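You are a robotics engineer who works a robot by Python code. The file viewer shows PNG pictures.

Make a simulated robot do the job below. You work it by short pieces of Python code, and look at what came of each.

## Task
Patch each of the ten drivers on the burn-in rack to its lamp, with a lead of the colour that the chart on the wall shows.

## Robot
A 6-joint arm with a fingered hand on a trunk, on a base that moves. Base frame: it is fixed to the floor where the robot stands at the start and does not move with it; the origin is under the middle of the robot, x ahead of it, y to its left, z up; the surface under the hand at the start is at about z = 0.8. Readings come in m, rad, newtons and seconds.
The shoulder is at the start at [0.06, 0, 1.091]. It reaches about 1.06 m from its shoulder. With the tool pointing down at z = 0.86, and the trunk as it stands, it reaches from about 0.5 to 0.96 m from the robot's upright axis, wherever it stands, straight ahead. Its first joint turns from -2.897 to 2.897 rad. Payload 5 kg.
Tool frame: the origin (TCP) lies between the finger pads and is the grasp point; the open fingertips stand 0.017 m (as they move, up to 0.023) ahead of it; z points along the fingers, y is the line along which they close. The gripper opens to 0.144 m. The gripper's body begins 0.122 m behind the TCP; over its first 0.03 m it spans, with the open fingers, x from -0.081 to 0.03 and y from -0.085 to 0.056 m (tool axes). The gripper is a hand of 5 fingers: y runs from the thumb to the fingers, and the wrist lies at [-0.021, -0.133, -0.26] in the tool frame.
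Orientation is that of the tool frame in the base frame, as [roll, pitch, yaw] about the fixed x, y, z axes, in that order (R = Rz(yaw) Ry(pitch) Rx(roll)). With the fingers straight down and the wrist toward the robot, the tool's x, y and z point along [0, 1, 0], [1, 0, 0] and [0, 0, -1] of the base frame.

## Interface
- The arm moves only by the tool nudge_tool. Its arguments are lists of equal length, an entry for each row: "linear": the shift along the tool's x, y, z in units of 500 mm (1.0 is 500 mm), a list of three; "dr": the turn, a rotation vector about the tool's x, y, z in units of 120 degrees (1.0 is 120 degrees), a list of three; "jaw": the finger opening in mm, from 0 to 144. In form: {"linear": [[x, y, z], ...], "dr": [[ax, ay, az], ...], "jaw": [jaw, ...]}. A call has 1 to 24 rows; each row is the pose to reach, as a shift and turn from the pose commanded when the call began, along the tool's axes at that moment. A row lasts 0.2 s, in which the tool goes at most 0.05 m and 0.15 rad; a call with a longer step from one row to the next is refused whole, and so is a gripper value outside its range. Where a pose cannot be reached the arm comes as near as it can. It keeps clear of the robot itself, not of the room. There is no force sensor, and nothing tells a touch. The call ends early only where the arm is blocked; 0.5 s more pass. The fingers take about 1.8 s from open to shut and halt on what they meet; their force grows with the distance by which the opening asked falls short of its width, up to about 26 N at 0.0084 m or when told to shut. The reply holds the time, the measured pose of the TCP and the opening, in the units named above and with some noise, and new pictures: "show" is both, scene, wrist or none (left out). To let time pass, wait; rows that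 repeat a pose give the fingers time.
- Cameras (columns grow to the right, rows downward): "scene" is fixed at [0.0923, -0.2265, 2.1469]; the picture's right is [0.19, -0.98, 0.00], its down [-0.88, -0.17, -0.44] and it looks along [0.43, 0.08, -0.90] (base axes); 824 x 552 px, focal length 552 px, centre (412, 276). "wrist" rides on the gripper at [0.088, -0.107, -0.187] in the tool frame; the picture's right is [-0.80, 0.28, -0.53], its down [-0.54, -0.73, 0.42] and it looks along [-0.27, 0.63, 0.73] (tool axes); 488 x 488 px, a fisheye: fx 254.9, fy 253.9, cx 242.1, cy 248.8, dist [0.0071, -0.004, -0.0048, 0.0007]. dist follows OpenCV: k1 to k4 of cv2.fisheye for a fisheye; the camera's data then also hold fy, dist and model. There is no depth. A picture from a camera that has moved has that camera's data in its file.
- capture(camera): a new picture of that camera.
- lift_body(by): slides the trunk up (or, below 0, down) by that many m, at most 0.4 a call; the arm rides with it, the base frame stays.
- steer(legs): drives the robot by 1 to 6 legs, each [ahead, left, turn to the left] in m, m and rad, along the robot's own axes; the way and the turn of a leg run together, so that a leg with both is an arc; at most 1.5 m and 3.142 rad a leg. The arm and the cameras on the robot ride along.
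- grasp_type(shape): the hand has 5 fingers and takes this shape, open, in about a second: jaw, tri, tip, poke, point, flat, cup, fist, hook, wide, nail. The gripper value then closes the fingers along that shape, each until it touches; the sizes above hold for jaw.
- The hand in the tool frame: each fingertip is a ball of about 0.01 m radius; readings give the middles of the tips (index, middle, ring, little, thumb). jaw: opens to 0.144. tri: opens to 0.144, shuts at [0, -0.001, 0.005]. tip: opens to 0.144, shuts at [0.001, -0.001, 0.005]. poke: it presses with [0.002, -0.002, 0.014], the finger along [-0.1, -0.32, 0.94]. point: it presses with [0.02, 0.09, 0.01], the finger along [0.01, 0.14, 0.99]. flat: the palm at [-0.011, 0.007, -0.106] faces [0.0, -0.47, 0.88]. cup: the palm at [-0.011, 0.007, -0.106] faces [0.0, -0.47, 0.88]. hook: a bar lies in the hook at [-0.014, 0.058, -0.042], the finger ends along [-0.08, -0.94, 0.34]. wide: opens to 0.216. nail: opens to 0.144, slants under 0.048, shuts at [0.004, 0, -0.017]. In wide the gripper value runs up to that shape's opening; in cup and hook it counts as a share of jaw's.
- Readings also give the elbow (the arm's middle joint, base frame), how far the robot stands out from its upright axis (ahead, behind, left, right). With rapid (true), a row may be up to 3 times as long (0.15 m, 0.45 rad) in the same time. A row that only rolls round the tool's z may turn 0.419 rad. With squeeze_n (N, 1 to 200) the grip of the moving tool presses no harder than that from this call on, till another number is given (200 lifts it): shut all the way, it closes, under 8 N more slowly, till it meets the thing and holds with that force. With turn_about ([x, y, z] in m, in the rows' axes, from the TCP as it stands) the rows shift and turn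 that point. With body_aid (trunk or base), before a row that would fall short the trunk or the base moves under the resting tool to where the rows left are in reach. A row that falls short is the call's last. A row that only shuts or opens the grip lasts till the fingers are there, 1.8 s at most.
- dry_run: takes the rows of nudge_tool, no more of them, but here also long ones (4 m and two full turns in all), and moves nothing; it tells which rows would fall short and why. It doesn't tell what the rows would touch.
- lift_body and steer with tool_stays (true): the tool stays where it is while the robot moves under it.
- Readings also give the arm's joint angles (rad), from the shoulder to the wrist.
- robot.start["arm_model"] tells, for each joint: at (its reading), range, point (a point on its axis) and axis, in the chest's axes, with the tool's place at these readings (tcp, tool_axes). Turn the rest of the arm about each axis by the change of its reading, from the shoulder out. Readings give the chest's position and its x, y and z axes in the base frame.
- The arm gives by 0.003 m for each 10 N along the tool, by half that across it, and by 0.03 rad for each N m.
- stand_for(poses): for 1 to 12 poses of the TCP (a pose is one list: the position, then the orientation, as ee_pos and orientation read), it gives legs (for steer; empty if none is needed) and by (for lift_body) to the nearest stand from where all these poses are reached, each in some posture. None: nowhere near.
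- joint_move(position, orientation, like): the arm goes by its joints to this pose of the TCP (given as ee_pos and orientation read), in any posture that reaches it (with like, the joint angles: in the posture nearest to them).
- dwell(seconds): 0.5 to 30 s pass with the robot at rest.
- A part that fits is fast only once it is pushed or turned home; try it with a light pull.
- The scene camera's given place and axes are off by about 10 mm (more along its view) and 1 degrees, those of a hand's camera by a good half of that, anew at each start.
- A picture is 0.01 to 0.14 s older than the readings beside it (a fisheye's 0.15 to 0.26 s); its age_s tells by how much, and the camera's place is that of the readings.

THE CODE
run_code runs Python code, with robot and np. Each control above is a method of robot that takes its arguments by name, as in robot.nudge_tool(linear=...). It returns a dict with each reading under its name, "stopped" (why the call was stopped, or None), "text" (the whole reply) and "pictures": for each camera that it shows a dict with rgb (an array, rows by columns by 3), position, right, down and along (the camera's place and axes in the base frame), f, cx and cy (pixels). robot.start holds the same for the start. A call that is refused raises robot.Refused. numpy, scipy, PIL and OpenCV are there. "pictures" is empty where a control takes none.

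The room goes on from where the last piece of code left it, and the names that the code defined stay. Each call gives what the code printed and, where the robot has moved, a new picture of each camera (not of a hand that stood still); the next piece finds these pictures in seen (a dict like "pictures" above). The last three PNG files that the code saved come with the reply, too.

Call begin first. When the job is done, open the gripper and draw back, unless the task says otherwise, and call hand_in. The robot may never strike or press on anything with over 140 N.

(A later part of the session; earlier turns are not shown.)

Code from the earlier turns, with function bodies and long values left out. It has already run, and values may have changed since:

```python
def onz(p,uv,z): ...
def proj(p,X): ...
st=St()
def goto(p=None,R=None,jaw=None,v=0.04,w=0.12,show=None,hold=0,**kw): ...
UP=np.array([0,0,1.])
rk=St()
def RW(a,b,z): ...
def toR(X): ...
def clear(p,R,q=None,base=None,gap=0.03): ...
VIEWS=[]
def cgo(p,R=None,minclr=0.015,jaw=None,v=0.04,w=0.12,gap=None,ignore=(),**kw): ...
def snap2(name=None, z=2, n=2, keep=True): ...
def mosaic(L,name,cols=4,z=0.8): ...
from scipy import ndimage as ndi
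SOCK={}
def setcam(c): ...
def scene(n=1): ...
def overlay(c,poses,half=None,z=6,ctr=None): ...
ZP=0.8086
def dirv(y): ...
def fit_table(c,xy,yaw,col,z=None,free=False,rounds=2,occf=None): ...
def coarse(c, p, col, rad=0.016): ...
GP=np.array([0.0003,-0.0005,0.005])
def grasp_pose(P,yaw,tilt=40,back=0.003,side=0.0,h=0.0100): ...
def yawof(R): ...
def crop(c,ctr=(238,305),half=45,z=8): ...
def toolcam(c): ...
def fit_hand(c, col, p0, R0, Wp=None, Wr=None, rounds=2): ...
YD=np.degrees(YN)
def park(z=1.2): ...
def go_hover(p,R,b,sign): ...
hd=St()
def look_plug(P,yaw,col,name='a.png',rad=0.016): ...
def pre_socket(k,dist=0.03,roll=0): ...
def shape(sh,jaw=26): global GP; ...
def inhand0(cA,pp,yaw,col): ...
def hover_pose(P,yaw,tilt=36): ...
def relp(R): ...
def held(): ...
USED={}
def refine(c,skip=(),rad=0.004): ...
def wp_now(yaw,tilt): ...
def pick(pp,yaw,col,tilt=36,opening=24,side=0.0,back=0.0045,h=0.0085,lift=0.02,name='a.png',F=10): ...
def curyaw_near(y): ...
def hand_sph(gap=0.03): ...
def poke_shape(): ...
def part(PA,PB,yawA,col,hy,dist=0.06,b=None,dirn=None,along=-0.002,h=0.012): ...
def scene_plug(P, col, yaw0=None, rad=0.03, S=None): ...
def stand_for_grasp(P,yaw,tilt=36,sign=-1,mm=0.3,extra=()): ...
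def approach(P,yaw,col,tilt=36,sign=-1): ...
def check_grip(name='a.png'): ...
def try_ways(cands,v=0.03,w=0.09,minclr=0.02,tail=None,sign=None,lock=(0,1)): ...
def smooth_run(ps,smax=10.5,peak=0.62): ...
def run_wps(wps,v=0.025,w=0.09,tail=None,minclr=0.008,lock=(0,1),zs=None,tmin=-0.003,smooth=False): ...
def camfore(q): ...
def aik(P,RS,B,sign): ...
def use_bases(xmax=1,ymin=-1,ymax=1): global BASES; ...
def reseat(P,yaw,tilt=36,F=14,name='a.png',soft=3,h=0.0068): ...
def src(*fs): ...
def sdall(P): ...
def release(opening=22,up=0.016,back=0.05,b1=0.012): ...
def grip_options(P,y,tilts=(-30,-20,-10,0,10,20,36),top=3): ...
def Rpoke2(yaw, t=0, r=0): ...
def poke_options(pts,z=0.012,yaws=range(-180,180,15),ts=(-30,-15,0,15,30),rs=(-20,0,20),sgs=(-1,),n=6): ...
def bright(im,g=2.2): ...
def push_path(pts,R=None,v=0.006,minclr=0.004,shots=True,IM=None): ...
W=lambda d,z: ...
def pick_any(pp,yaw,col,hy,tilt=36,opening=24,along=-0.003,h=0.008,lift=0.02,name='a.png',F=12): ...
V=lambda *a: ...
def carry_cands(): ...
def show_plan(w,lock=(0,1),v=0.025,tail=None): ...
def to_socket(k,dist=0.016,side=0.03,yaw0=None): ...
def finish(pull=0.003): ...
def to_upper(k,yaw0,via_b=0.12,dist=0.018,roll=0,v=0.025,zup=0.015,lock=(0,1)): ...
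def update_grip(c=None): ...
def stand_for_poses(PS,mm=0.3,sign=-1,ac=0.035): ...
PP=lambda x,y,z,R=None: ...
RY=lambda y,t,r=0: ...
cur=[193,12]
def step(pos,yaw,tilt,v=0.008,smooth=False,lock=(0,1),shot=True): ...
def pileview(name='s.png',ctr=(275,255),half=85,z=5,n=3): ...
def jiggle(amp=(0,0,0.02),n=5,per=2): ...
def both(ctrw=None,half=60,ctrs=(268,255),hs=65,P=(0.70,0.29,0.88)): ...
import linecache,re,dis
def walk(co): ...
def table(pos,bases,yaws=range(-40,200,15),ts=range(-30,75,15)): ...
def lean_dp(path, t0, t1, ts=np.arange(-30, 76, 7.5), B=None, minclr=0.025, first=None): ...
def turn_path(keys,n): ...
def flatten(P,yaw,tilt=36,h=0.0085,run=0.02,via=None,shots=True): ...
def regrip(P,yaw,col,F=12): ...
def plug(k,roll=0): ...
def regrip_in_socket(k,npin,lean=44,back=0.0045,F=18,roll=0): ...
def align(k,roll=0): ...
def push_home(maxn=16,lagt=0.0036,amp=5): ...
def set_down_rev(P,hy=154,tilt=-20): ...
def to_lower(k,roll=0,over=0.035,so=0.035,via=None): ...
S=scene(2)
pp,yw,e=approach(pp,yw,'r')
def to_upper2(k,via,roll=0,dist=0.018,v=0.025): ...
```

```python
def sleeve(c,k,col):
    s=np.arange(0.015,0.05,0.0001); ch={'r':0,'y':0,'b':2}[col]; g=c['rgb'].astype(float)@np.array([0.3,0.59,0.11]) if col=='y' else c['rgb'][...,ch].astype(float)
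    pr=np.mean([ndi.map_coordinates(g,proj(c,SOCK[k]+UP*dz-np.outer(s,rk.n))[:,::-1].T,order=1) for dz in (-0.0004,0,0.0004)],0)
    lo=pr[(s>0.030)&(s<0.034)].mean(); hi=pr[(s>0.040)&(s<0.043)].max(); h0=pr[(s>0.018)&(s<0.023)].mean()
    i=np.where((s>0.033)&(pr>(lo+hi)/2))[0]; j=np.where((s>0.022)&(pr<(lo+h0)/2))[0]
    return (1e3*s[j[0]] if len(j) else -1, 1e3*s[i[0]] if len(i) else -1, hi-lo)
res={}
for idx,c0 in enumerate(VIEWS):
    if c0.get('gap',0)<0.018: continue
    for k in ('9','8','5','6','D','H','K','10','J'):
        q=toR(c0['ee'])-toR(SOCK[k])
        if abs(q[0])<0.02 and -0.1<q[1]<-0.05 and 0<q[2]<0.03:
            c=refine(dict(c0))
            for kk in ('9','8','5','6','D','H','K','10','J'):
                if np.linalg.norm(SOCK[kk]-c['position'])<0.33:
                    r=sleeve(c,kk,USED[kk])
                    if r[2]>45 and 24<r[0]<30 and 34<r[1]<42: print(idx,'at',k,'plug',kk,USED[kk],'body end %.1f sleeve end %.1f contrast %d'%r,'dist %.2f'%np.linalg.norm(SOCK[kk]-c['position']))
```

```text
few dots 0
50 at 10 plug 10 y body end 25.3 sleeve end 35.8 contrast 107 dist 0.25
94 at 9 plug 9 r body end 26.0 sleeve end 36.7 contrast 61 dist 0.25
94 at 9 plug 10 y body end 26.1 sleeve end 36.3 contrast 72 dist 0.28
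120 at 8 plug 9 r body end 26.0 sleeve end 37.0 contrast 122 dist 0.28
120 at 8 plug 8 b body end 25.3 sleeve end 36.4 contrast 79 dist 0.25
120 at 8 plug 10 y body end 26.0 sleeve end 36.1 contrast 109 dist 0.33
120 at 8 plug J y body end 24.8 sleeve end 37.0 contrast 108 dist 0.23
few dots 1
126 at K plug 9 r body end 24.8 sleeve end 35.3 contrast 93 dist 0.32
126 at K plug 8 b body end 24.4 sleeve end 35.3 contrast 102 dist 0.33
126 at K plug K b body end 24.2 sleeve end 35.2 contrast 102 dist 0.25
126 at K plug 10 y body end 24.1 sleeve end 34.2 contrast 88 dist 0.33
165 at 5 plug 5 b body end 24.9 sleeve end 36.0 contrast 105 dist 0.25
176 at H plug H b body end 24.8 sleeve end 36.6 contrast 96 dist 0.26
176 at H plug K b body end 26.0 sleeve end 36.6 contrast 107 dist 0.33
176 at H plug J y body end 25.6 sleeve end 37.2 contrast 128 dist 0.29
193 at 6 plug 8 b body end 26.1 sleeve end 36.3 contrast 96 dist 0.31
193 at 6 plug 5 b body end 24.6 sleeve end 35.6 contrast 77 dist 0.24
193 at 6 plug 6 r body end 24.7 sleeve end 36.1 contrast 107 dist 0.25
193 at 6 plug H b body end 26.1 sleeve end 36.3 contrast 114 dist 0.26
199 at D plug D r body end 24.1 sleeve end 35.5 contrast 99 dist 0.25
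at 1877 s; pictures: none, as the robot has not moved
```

```python
goto(st.p-rk.n*0.02+UP*0.05,v=0.012); use_bases()
o=poke_options([(0.857,0.389),(0.855,0.352),(0.858,0.40)],yaws=range(-45,130,15),ts=(-15,0,15,30),rs=(-15,0,15),n=6)
for x in [x for x in grip_options((0.861,0.415),0,tilts=(20,25,30)) if x[4]==-1][:5]: print(x)
```

```text
(0.041, 30, 30, 0, -1, 0.032, 0.003, 0.75, [-0.05, 0.3, 0.0, 1.16], 49)
   (0.041, 30, 15, -15, -1, 0.032, 0.003, 0.75, [-0.05, 0.3, 0.0, 1.0], 31)
   (0.041, 15, 30, 0, -1, 0.032, 0.003, 0.7, [-0.05, 0.35, 0.0, 1.09], 26)
   (0.041, 15, 15, 0, -1, 0.032, 0.003, 0.4, [-0.05, 0.35, 0.0, 1.09], 11)
   (0.04, 45, 15, -15, -1, 0.031, 0.003, 0.75, [-0.1, 0.3, 0.0, 1.0], 49)
   (0.038, 30, 30, -15, -1, 0.032, 0.002, 0.75, [-0.05, 0.25, 0.0, 1.09], 38)
(np.float64(0.037), 0, 30, 0, -1, 0.028, 0.004, np.float64(0.32), [-0.02, 0.29, 0.0, 1.18], 10)
(np.float64(0.026), 0, 25, 0, -1, 0.021, 0.004, np.float64(0.17), [0.0, 0.25, 0.0, 1.16], 2)
(0.025, 0, 30, 15, -1, 0.017, 0.004, np.float64(0.62), [-0.02, 0.29, 0.0, 1.18], 31)
(np.float64(0.023), 0, 25, 15, -1, 0.017, 0.004, np.float64(0.46), [-0.02, 0.29, 0.0, 1.18], 22)
(np.float64(0.018), 0, 20, 15, -1, 0.016, 0.004, np.float64(0.3), [-0.02, 0.29, 0.0, 1.18], 13)
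at 1878 s; pictures: scene, wrist
```

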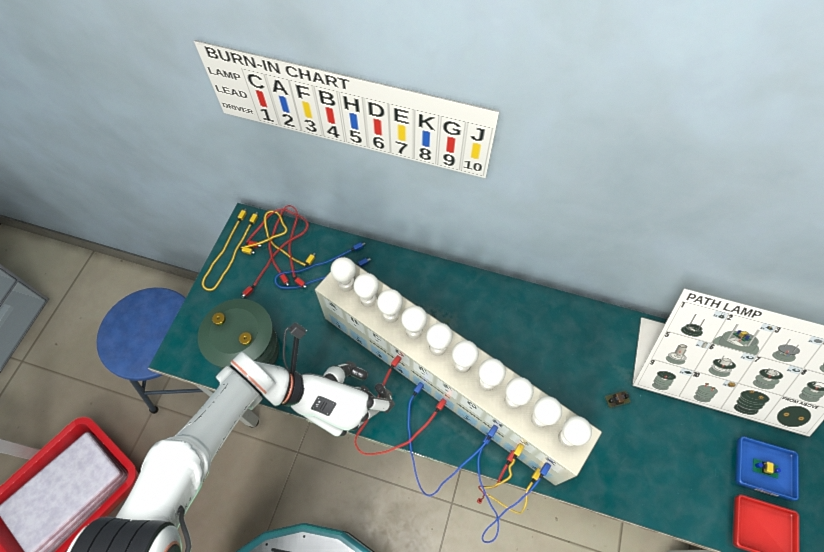

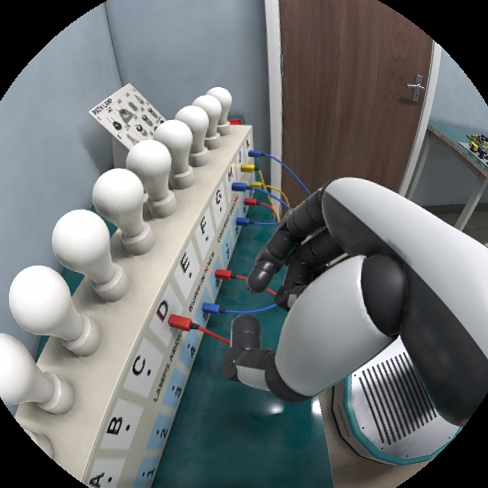

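```python
park(1.2); poke_shape(); Rp=Rpoke2(20,22,0)
PS=[(PP(0.825,0.385,0.06),Rp),(PP(0.855,0.389,0.012),Rp),(PP(0.853,0.352,0.012),Rp)]
print([{k:v for k,v in clear(p,R).items() if v<0.07} for p,R in PS])
b=stand_for_poses(PS,mm=0.35); go_hover(*PS[0],b,-1); c=snap2(n=2)
A,RA,eA=fit_table(c,(0.857,0.370),np.radians(-5),'y'); B,RB,eB=fit_table(c,(0.862,0.407),np.radians(-5),'y'); print(A,np.degrees(yawof(RA)),eA,B,np.degrees(yawof(RB)),eB)
mosaic([bright(overlay(c,[(A,RA),(B,RB)],half=50,z=7),1.6),bright(crop(c,(225,330),half=117,z=3)[:700,:700],1.6)],'a.png',cols=2,z=1)
```

```text
[{'table': 0.051, 'wall': 0.065}, {'table': 0.003, 'wall': 0.036}, {'table': 0.003, 'wall': 0.034}]
stand [-0.02   0.195  0.     1.175] 0.34
[0.8537 0.3732 0.8086] -9.82098160489646 0.6392554617025459 [0.8594 0.4095 0.8086] -9.961923793741207 0.6398432401419982
at 1890 s; pictures: scene, wrist, a.png
```

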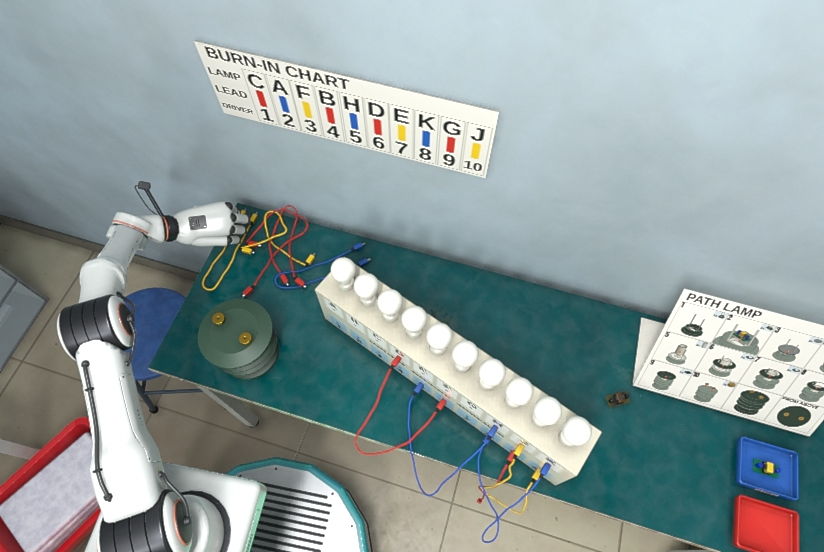

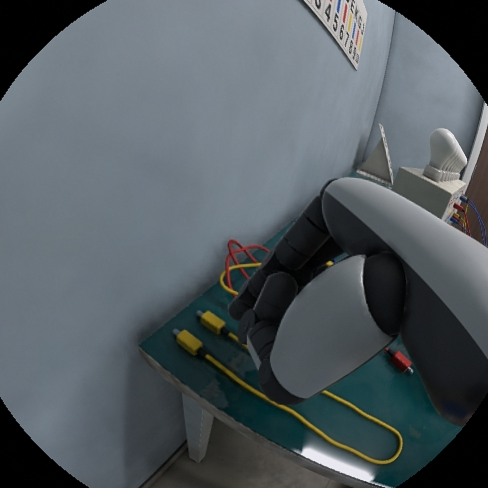

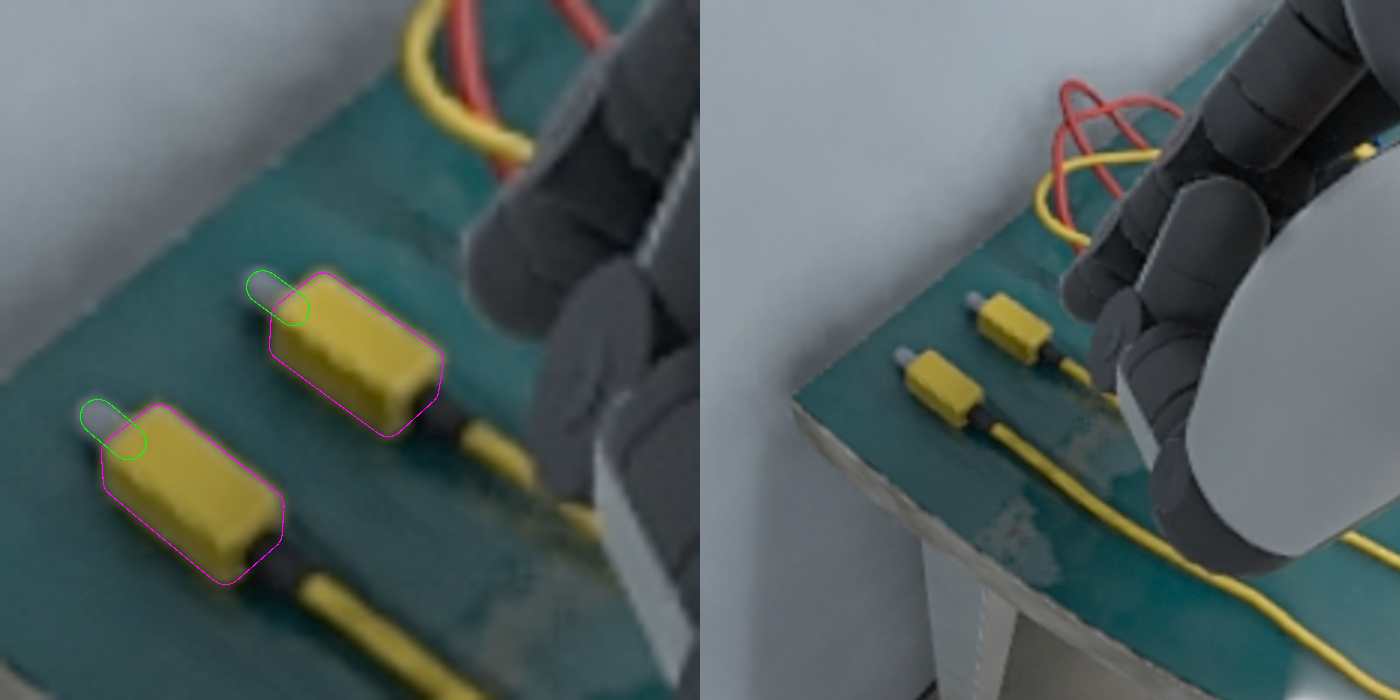

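```python
g=(A+B)/2; s_=(B-A)/np.linalg.norm(B-A); W=lambda d,z,f=0:(*(g+s_*d+dirv(np.radians(-10))*f)[:2],z)
push_path([W(0,0.032,-0.006)],v=0.012,shots=False); push_path([W(0,0.012,0.001),W(0.008,0.012,0.002),W(-0.033,0.012,-0.003),W(-0.027,0.014,-0.003)],v=0.005,shots=False)
push_path([W(-0.005,0.06,-0.03)],v=0.012,shots=False); c=snap2(n=2)
B,RB,eB=fit_table(c,coarse(c,B+s_*0.006,'y',0.012),np.radians(-3),'y'); print(B,np.degrees(yawof(RB)),eB); ims_=[bright(overlay(c,[(B,RB)],half=60,z=5),1.6)]
cgo(st.p+V(-0.05,0.0,0.09),v=0.02); shape('nail',26)
yw=yawof(RB); hy=np.degrees(yw)+6; p,R=grasp_pose(B,np.radians(hy),29); ph=p+UP*0.03-dirv(np.radians(hy))*0.03; print(clear(p,R,gap=0.024))
b=stand_for_poses([(p,R),(ph,R)],mm=0.35); go_hover(ph,R,b,-1); pp,yw,e=look_plug(B,yw,'y',name=None); ims_.append(bright(hd.ims[0],1.6)); mosaic(ims_,'a.png',cols=2,z=0.9)
```

```text
[0.851 0.392 0.032] err [-0.0006  0.0001  0.    ]
[0.858 0.391 0.012] err [0.0003 0.0001 0.0006]
[0.86  0.399 0.012] err [ 0.     -0.0009  0.0005]
[0.848 0.359 0.012] err [-0.0011  0.      0.0011]
[0.849 0.365 0.014] err [-0.0001  0.0001  0.0008]
[0.826 0.392 0.06 ] err [-0.0012  0.0004  0.0016]
[0.8614 0.4185 0.8086] -6.5323232619545255 0.6478476117382695
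{'table': 0.004, 'rack': 0.311, 'lamps': 0.334, 'plamp': 0.201, 'wall': 0.031, 'sheet': 1.112, 'plugs': 0.555}
stand [-0.02   0.285  0.     1.175] 0.28
plug [0.8607 0.4171 0.8086] yaw -5.5 fit 0.78 moved [-0.0007 -0.0015]
at 1915 s; pictures: scene, wrist, a.png
```

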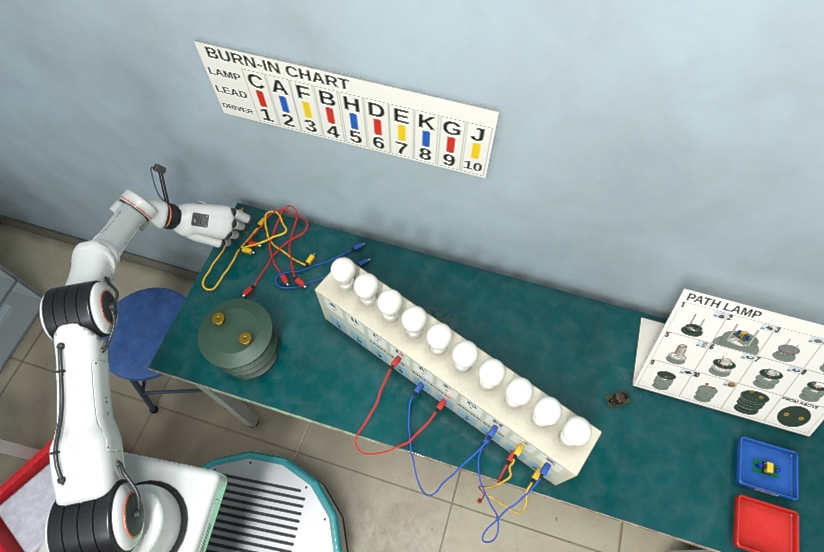

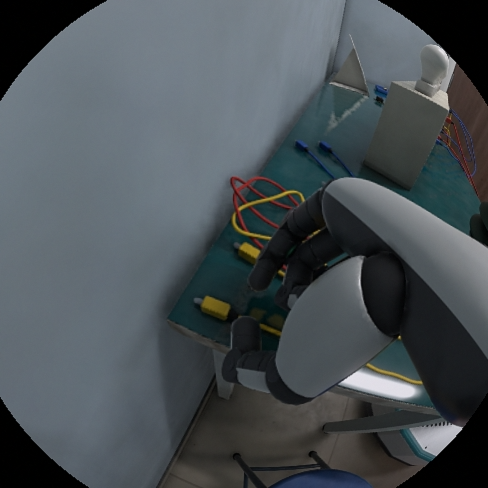

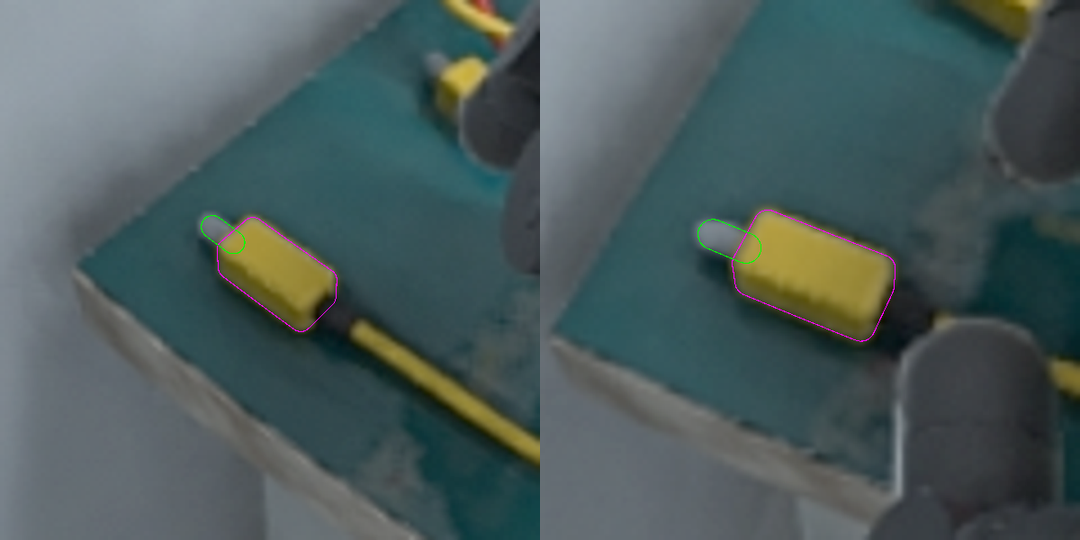

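```python
pick_any(pp,yw,'y',hy,29,opening=21,along=-0.004,h=0.0088,F=15); cur[:]=[hy,29]
w=[wp_now(hy,29),(V(0.84,0.41,0.90),5,40),(V(0.81,0.39,1.1),5,52),(V(0.80,0.375,1.27),5,58)]
w2=[(V(0.80,0.375,1.35),5,58),(V(0.70,0.23,1.36),0,58),(V(0.62,0.15,1.35),-5,58),(V(0.535,0.08,1.34),-5,58)]
show_plan(w+w2,lock=(3,1))
```

```text
pressed on: height error 0.0018 -> 0.0016
in hand [ 0.0048 -0.0016 -0.0139] [-0.3  2.4  8.8] fit 1.21 balls in plug axes [-0.003  -0.0156  0.0008] [-0.0031  0.016   0.0021]
zerr 0.0018 gap 0.0095 0.008 lifted [ 0.005  -0.0018 -0.0135] fit 1.27
42 ((0.03, 0.3), []) {'table': 0.044, 'wall': 0.039}
at 1924 s; pictures: scene, wrist, a.png
```

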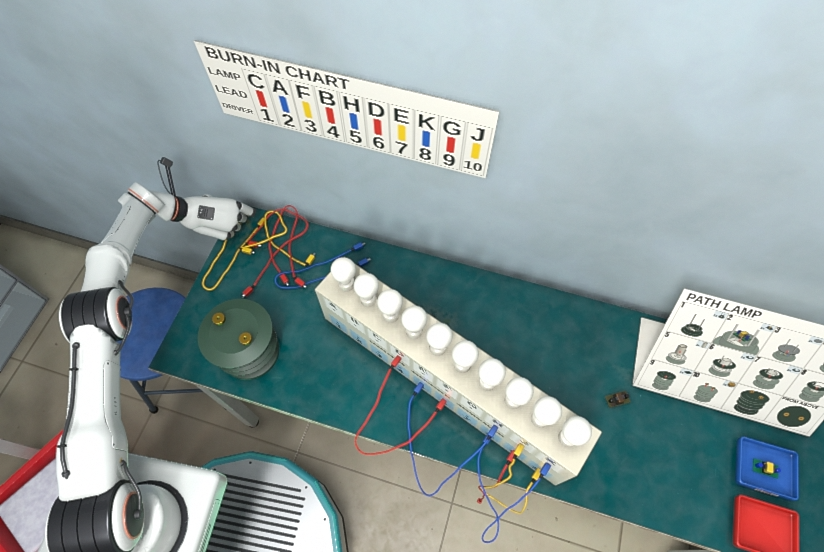

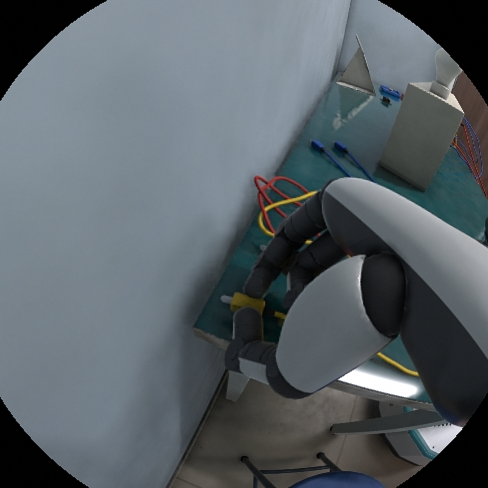

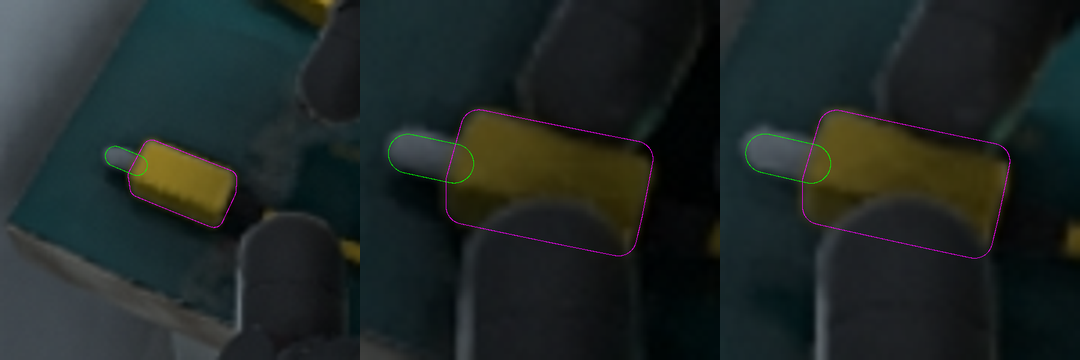

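```python
run_wps(w,v=0.015,lock=(99,0)); cur[:]=[5,58]; ims_=[pileview(None,ctr=(240,215),half=100,z=3,n=1)]
step((0.80,0.375,1.35),5,58,v=0.005,shot=False); robot.dwell(seconds=1); ims_.append(pileview(None,ctr=(240,215),half=100,z=3,n=1)); mosaic(ims_,'a.png',cols=2,z=1); print(held())
```

```text
plan ((0.01, 0.3), []) 32 {'table': 0.037, 'wall': 0.037}
plan ((0.0, 0.3), []) 17 {}
0.031217142726393136
at 1940 s; pictures: scene, wrist, a.png
```

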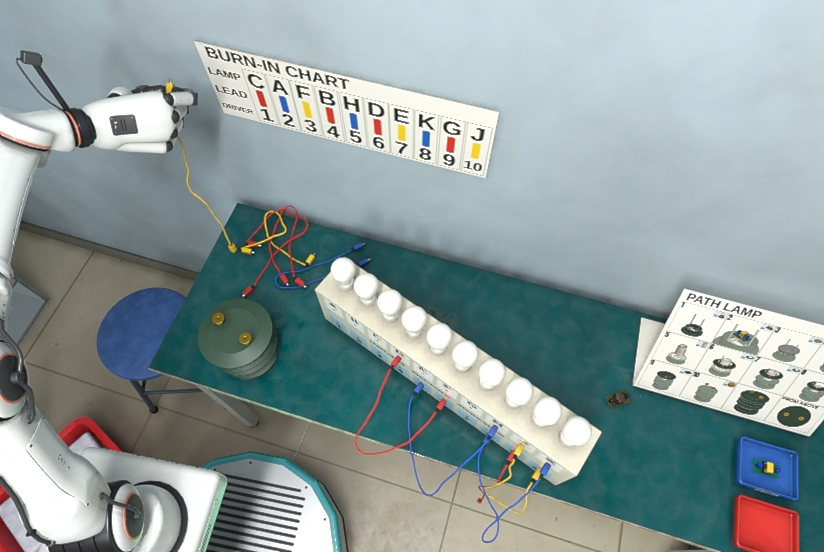

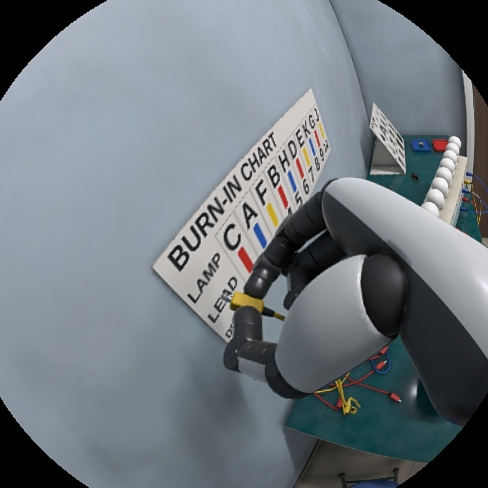

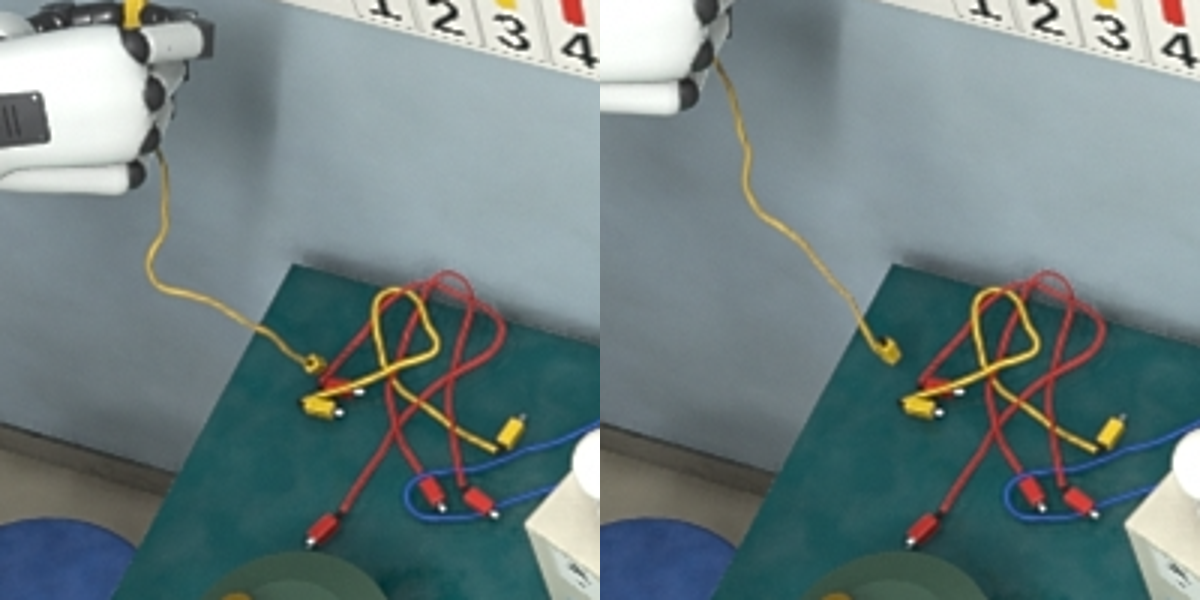

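```python
run_wps([wp_now(5,58),(V(0.76,0.31,1.36),3,58),(V(0.70,0.20,1.36),0,58)],lock=(99,0),smooth=True)
run_wps([wp_now(0,58),(V(0.61,0.14,1.35),-3,58),(V(0.545,0.085,1.34),-5,58)],lock=(99,0),smooth=True); robot.dwell(seconds=1)
goto(V(0.545,0.085,1.265),v=0.006,hold=3); cur[:]=[-5,58]; ims_=both(P=(0.5,0.07,0.82),half=85,ctrs=(320,370),hs=80)
use_bases(xmax=-0.2)
w=[wp_now(-5,58),(V(0.47,0.10,1.19),0,55),(V(0.44,0.08,1.11),5,50),(V(0.42,0.04,1.01),8,45),(V(0.41,0.02,0.92),10,40)]
run_wps(w,v=0.012,tail=[V(0.42,0.01,0.83)]); cur[:]=[10,40]; ims_+=both(P=(0.4,0.03,0.82),half=120,ctrs=(320,390),hs=80); mosaic(ims_,'a.png',cols=4,z=0.75)
```

```text
plan ((0.0, 0.3), []) 10 {}
plan ((0.02, 0.3), []) 9 {}
plan ((1.5, 0.3), [(0, [-0.3, 0.2, 0.0, 1.16])]) 35 {}
  tool moved by [ 0.0025  0.002  -0.0017] base [-0.2989  0.2003  0.0017  1.1613]
at 1975 s; pictures: scene, wrist, a.png
```

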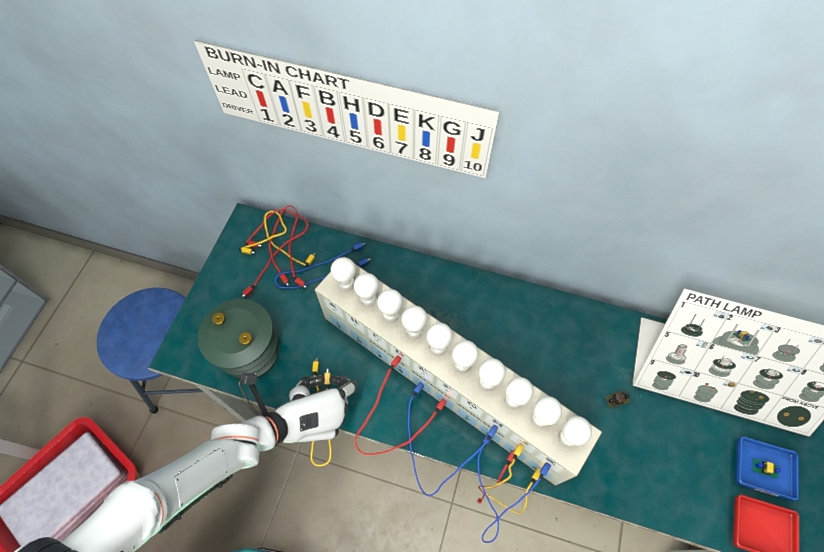

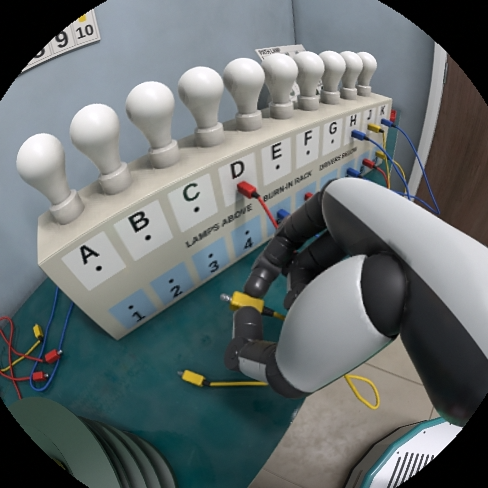

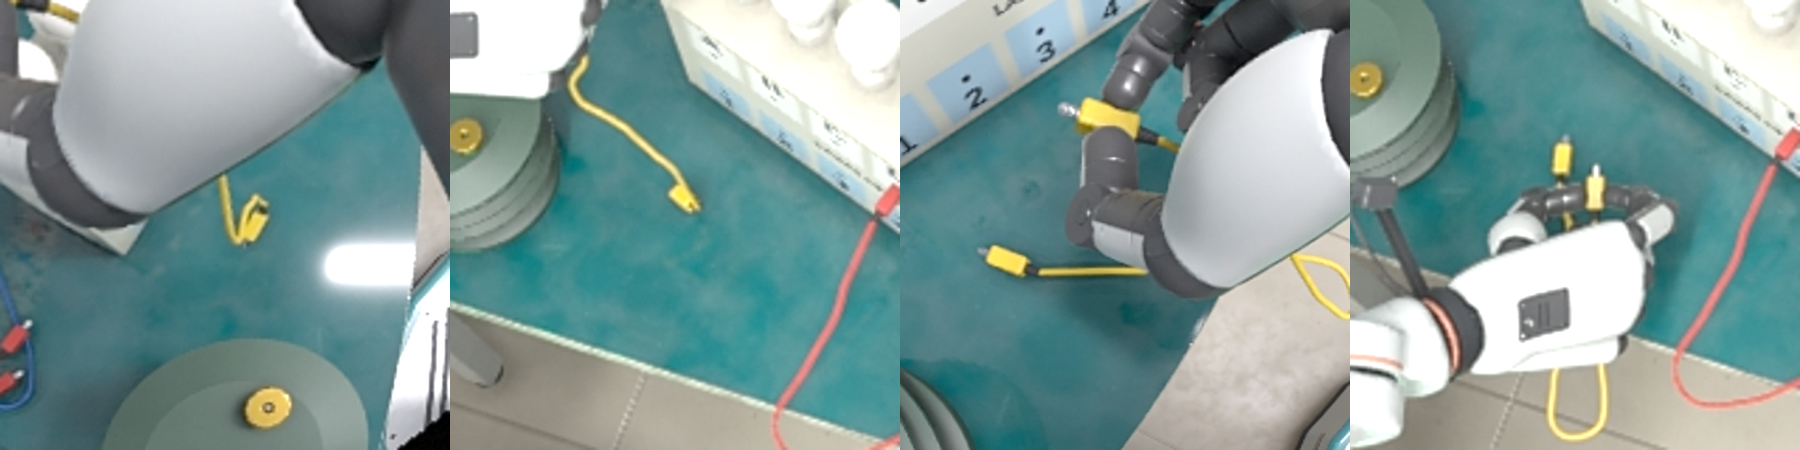

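```python
def after_flatten(yaw,F=15):
    p=st.p.copy(); cA=snap2(n=2); e=cA['raw'][0]-st.p
    if e[2]>0.0015: cA['ee']=cA['raw'][0]-e/np.linalg.norm(e)*0.0005; setcam(cA)
    g=cA['ee']+cA['Ree']@GP; pp=V(g[0],g[1],ZP)+dirv(np.radians(yaw))*0.004; ph,Rh=inhand0(cA,pp,np.radians(yaw),hd.col); hd.tilt=cur[1]
    goto(jaw=0,hold=2,squeeze_n=8); goto(p+UP*0.006,v=0.003); goto(jaw=0,hold=2,squeeze_n=F); goto(p+UP*0.02,v=0.008); c=snap2(); held()
    hd.p,hd.R,e2=fit_hand(c,hd.col,ph,Rh,np.eye(3)/0.0006,np.array([1/0.05,1/0.03,1/0.1]))
    print('gap',cA['gap'],c['gap'],'lifted',hd.p,relp(hd.R),'fit %.2f'%e2,'balls',hd.R.T@(c['tips'][0]-hd.p),hd.R.T@(c['tips'][4]-hd.p))
    hd.ims=[overlay(toolcam(cA),[(ph,Rh)],half=30,z=10),overlay(toolcam(c),[(hd.p,hd.R)],half=30,z=10)]; mosaic(hd.ims,'b.png',cols=2,z=0.6)
print(clear(*grasp_pose((0.445,-0.002),np.radians(5),36)))
flatten((0.445,-0.002),5,h=0.0075); after_flatten(5)
```

```text
{'table': -0.0, 'rack': 0.066, 'lamps': 0.109, 'plamp': 0.063, 'wall': 0.396, 'sheet': 0.677, 'plugs': 0.078}
plan ((0.01, 0.3), []) 9 {'table': 0.032}
[-0.001  -0.0004  0.0011] 0.03194025673033953
in hand [ 0.0048 -0.0006 -0.0126] [-0.6  1.2  4.5] fit 1.16 balls in plug axes [-0.0036 -0.015   0.0019] [-0.0021  0.0169  0.0036]
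gap 0.0093 0.0077 lifted [ 0.0047 -0.0005 -0.0127] [0.3 6.2 6.1] fit 1.21 balls [-0.0041 -0.0131  0.0027] [-0.0025  0.0159  0.004 ]
at 1989 s; pictures: scene, wrist, a.png, b.png
```

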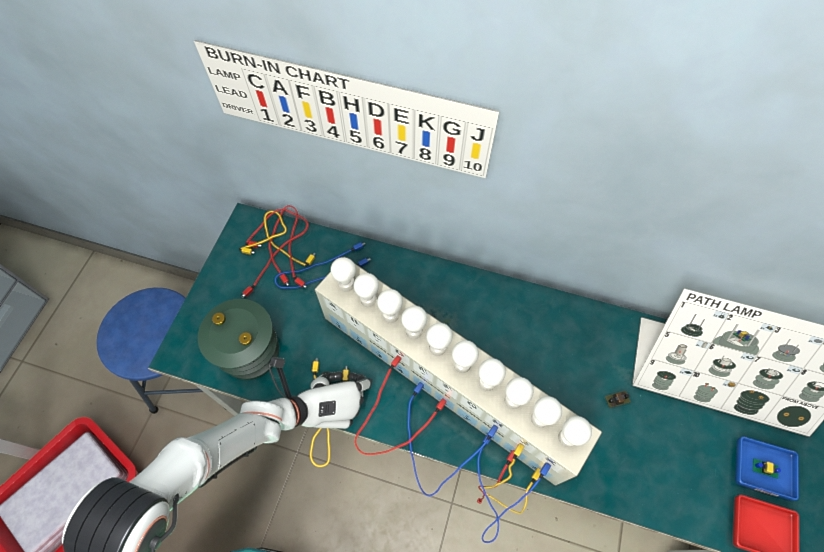

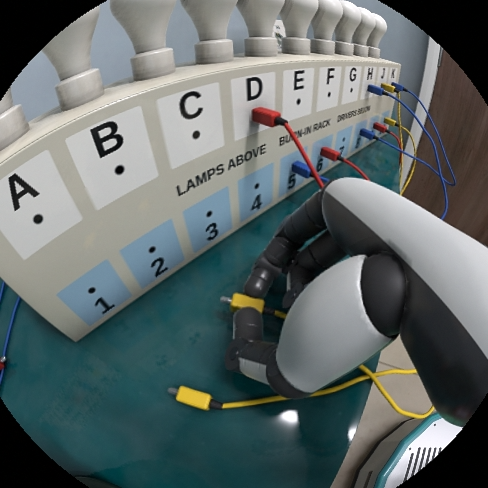

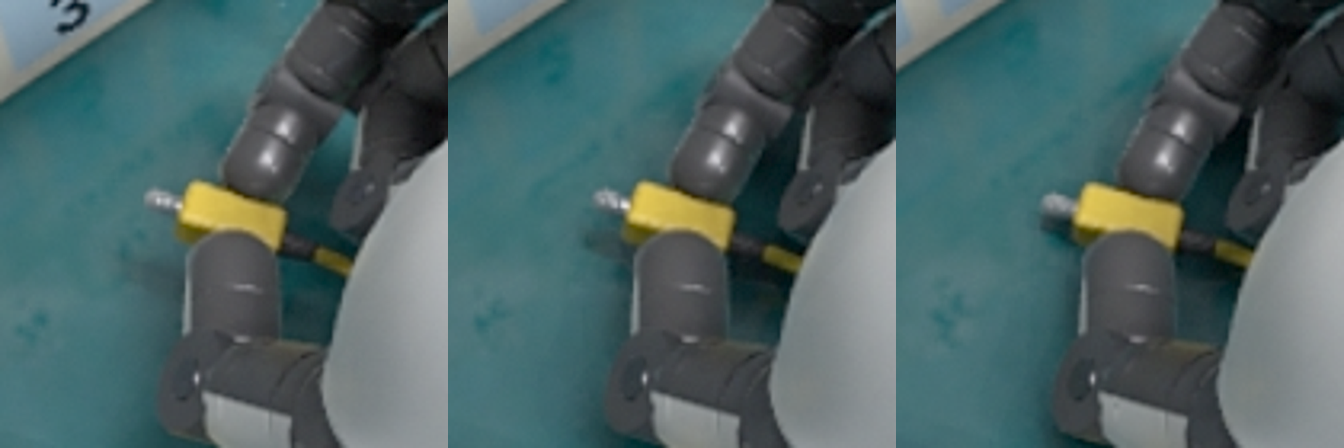

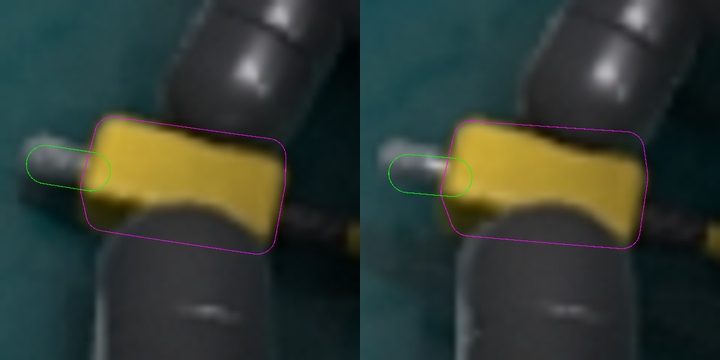

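```python
goto(hd.pg+UP*0.006,v=0.005); goto(jaw=0,hold=1,squeeze_n=4); goto(hd.pg+UP*0.001,v=0.002,hold=1)
regrip((0.446,-0.002),5,'y',F=15)
```

```text
plug [ 0.4493 -0.0007  0.8086] yaw -13.4 fit 0.51 moved [0.0033 0.0013]
plug [0.45   0.0001 0.8086] yaw -13.7 fit 0.59 moved [0.0007 0.0008]
pressed on: height error 0.002 -> 0.0018
in hand [ 0.0059 -0.0019 -0.0112] [-2.4  1.1  5.8] fit 1.27 balls in plug axes [-0.0054 -0.0147  0.0036] [-0.0045  0.0151  0.0052]
zerr 0.0020 gap 0.0085 0.0074 lifted [ 0.0058 -0.0018 -0.0116] [-2.8  1.9  7.9] fit 1.26 tip [ 0.0209 -0.0044  0.0002]
at 2008 s; pictures: scene, wrist, a.png
```

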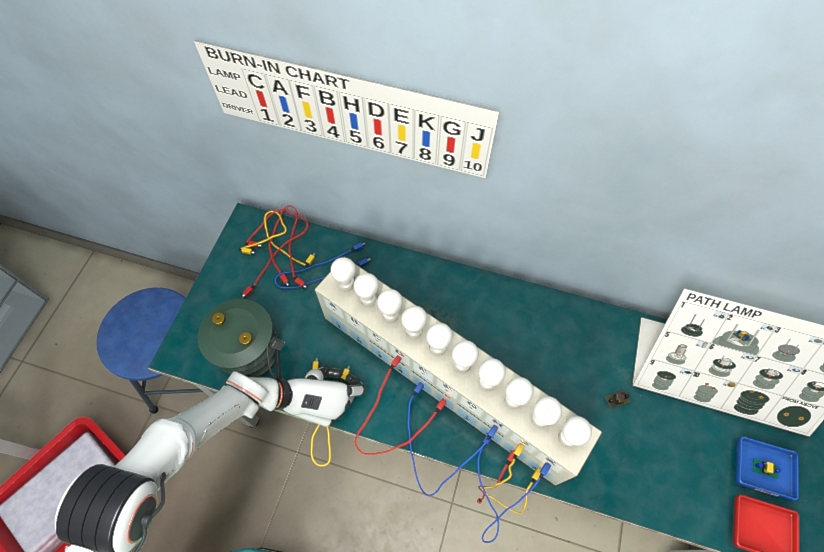

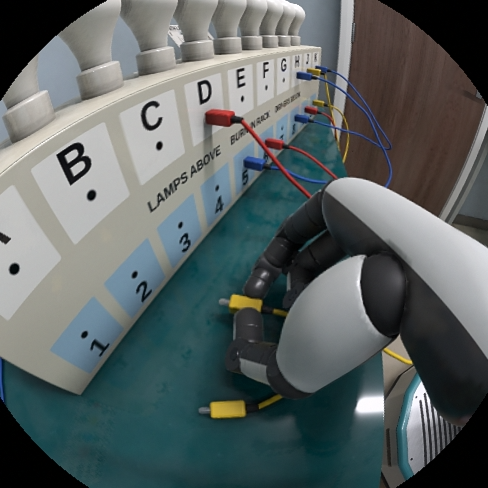

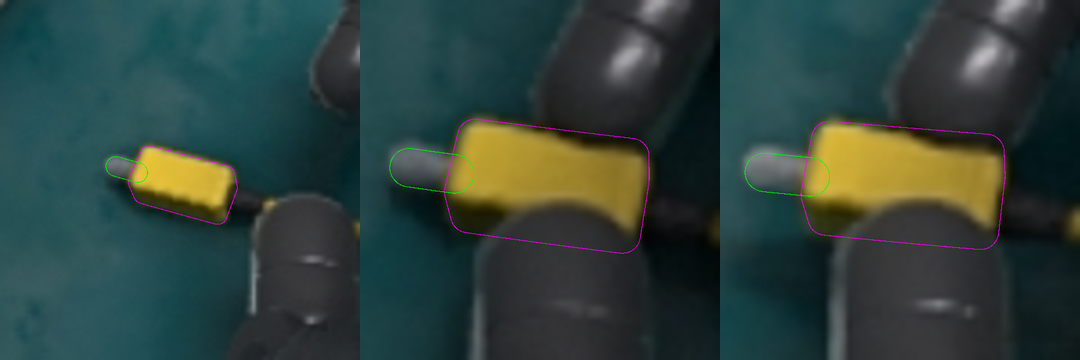

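```python
use_bases(xmax=-0.15)
to_upper2('E',[(V(0.42,-0.005,0.95),-20,36),(RW(-0.46,-0.10,0.975),YD,36,4),(RW(-0.385,-0.085,0.97),YD,36,8)],roll=8); plug('E',8)
```

```text
plan ((0.0, 0.3), []) 18 {'table': 0.04, 'rack': 0.036, 'plamp': 0.047, 'plugs': 0.025}
grip: shift [ 0.1 -0.   0. ] turn [ 5.7  5.8 -2.2] fit 1.04 lean 43.9
{'rack': 0.01, 'lamps': 0.036, 'plugs': 0.017}
E pin(u,n,z) [  0.8 -19.   -2.7] yaw,pitch [-7.8 -6.7] slip -0.2 fit 1.03 dots 5 lag 0.0
E pin(u,n,z) [  0.7 -12.9  -0. ] yaw,pitch [0.3 1.5] slip -0.0 fit 0.91 dots 6 lag 1.2
E pin(u,n,z) [ 0.2 -6.5  0. ] yaw,pitch [0.7 1.7] slip -0.1 fit 0.89 dots 5 lag -0.5
(0, 0) E pin(u,n,z) [-1.  -1.  -0.3] yaw,pitch [-4.8  2.5] slip -0.2 fit 0.88 dots 5 lag 3.0
mouth True
  d 3.7 gap 6.1 E pin(u,n,z) [-0.8  1.2 -0.2] yaw,pitch [-2.2  1.8] slip -0.2 fit 0.91 dots 5 lag 4.5
  d 5.3 gap 6.8 E pin(u,n,z) [-0.3  2.5  0. ] yaw,pitch [0.1 1.6] slip 0.0 fit 0.85 dots 4 lag 4.1
  d 6.9 gap 6.4 E pin(u,n,z) [ 0.   5.5 -0.3] yaw,pitch [1.2 1.1] slip 0.3 fit 0.88 dots 3 lag 1.6
  d 8.5 gap 6.7 E pin(u,n,z) [-0.4  6.   0.7] yaw,pitch [1.1 1.6] slip 0.0 fit 0.91 dots 3 lag 2.5
  d 9.7 gap 7.0 E pin(u,n,z) [0.1 6.3 0.2] yaw,pitch [1.3 1.6] slip -0.6 fit 0.88 dots 2 lag 3.2
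pull E pin(u,n,z) [-0.3  5.6  0.2] yaw,pitch [3.  0.7] slip 1.4 fit 1.07 dots 5 lag -1.6
{'rack': 0.023, 'plugs': 0.022}
E gap to face 0.6 mm roll,pitch,yaw [ 5.6 -4.5 -2.6] fit 0.73 dots ['C', '3', 'F', 'G']
at 2053 s; pictures: scene, wrist, a.png
```

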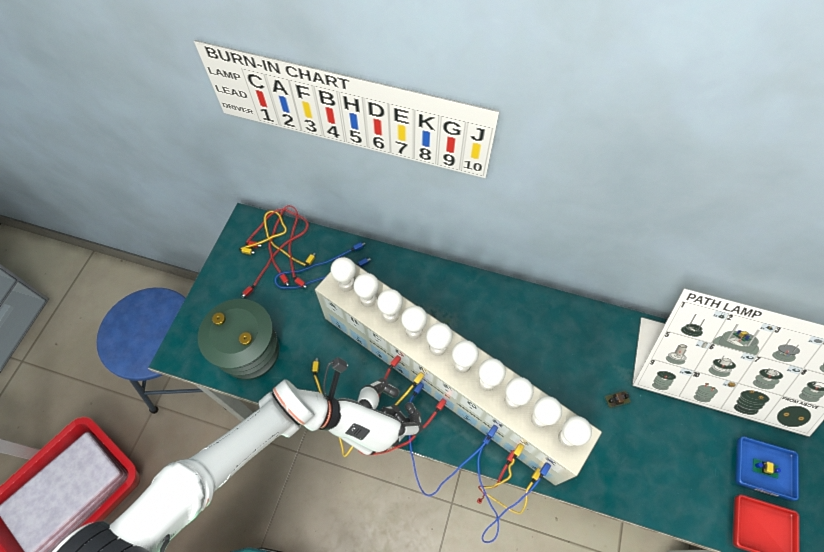

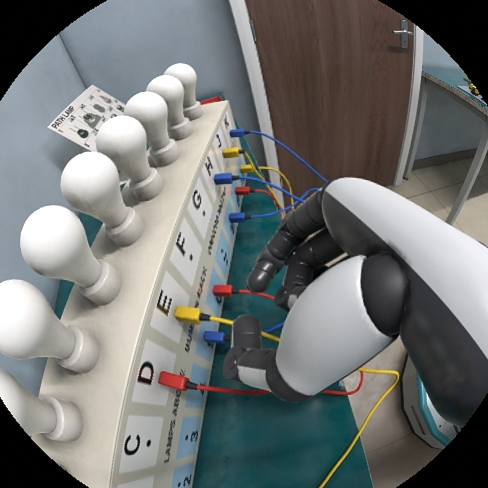

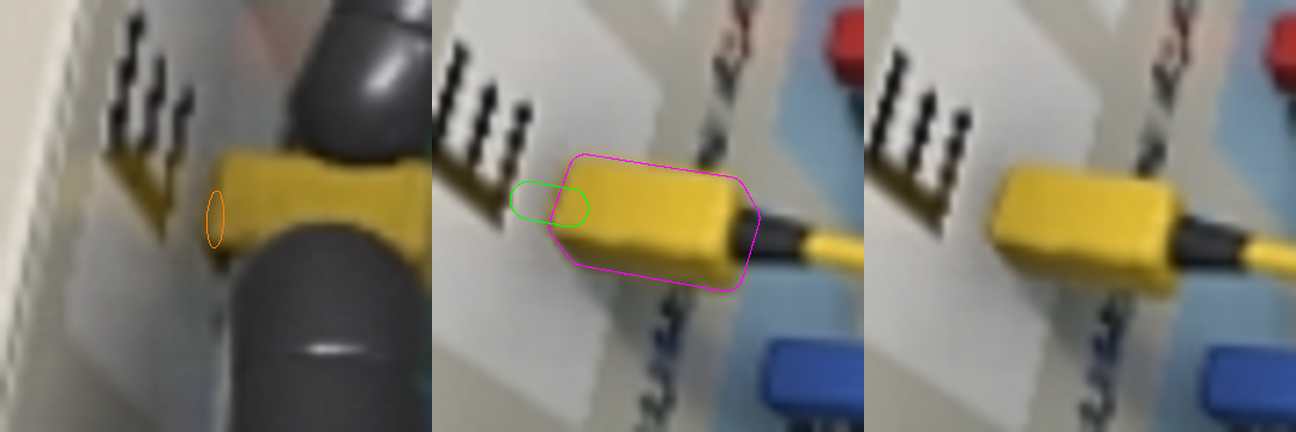

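```python
goto(st.p-rk.n*0.02+UP*0.05,v=0.012)
S=scene(2); pp,yw=scene_plug(V(0.458,0.08,ZP),'y',S=S)
for t in (20,28,36):
    print(t,[(dy,clear(*grasp_pose(pp,yw+np.radians(dy),t),gap=0.024)['plamp']) for dy in (0,10,20,30)])
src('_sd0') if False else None
import itertools
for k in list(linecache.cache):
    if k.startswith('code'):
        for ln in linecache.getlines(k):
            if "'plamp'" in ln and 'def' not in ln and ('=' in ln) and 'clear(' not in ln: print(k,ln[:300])
```

```text
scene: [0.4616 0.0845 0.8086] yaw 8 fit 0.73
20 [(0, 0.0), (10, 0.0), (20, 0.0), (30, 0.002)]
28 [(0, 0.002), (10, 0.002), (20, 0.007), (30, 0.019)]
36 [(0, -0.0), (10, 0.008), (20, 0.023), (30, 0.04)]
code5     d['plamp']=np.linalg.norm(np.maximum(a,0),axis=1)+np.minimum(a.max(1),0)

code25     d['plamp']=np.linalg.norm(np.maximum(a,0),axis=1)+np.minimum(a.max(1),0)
at 2055 s; pictures: scene, wrist
```

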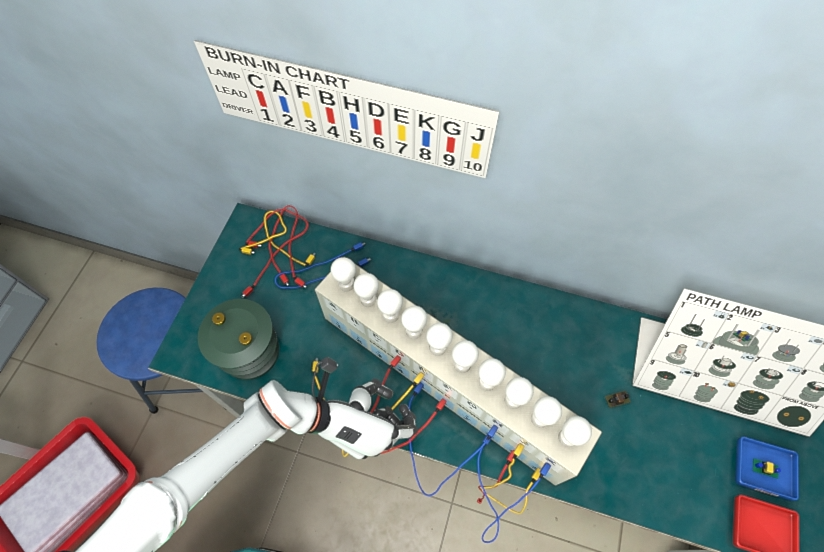

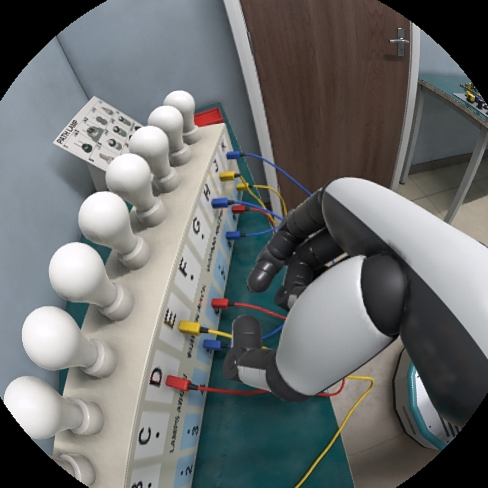

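```python
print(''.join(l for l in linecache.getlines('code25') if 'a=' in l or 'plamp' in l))
hy=33; p,R=grasp_pose(pp,np.radians(hy),36); ph=hover_pose(pp,np.radians(hy),36)[0]
b=stand_for_poses([(p,R),(ph,R)],mm=0.35); go_hover(ph,R,b,-1); pp,yw,e=look_plug(pp,yw,'y')
```

```text
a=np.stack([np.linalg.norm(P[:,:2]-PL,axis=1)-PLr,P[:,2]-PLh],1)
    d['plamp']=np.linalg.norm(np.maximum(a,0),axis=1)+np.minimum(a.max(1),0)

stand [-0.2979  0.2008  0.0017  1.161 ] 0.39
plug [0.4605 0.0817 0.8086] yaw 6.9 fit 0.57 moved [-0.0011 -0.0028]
at 2059 s; pictures: scene, wrist, a.png
```

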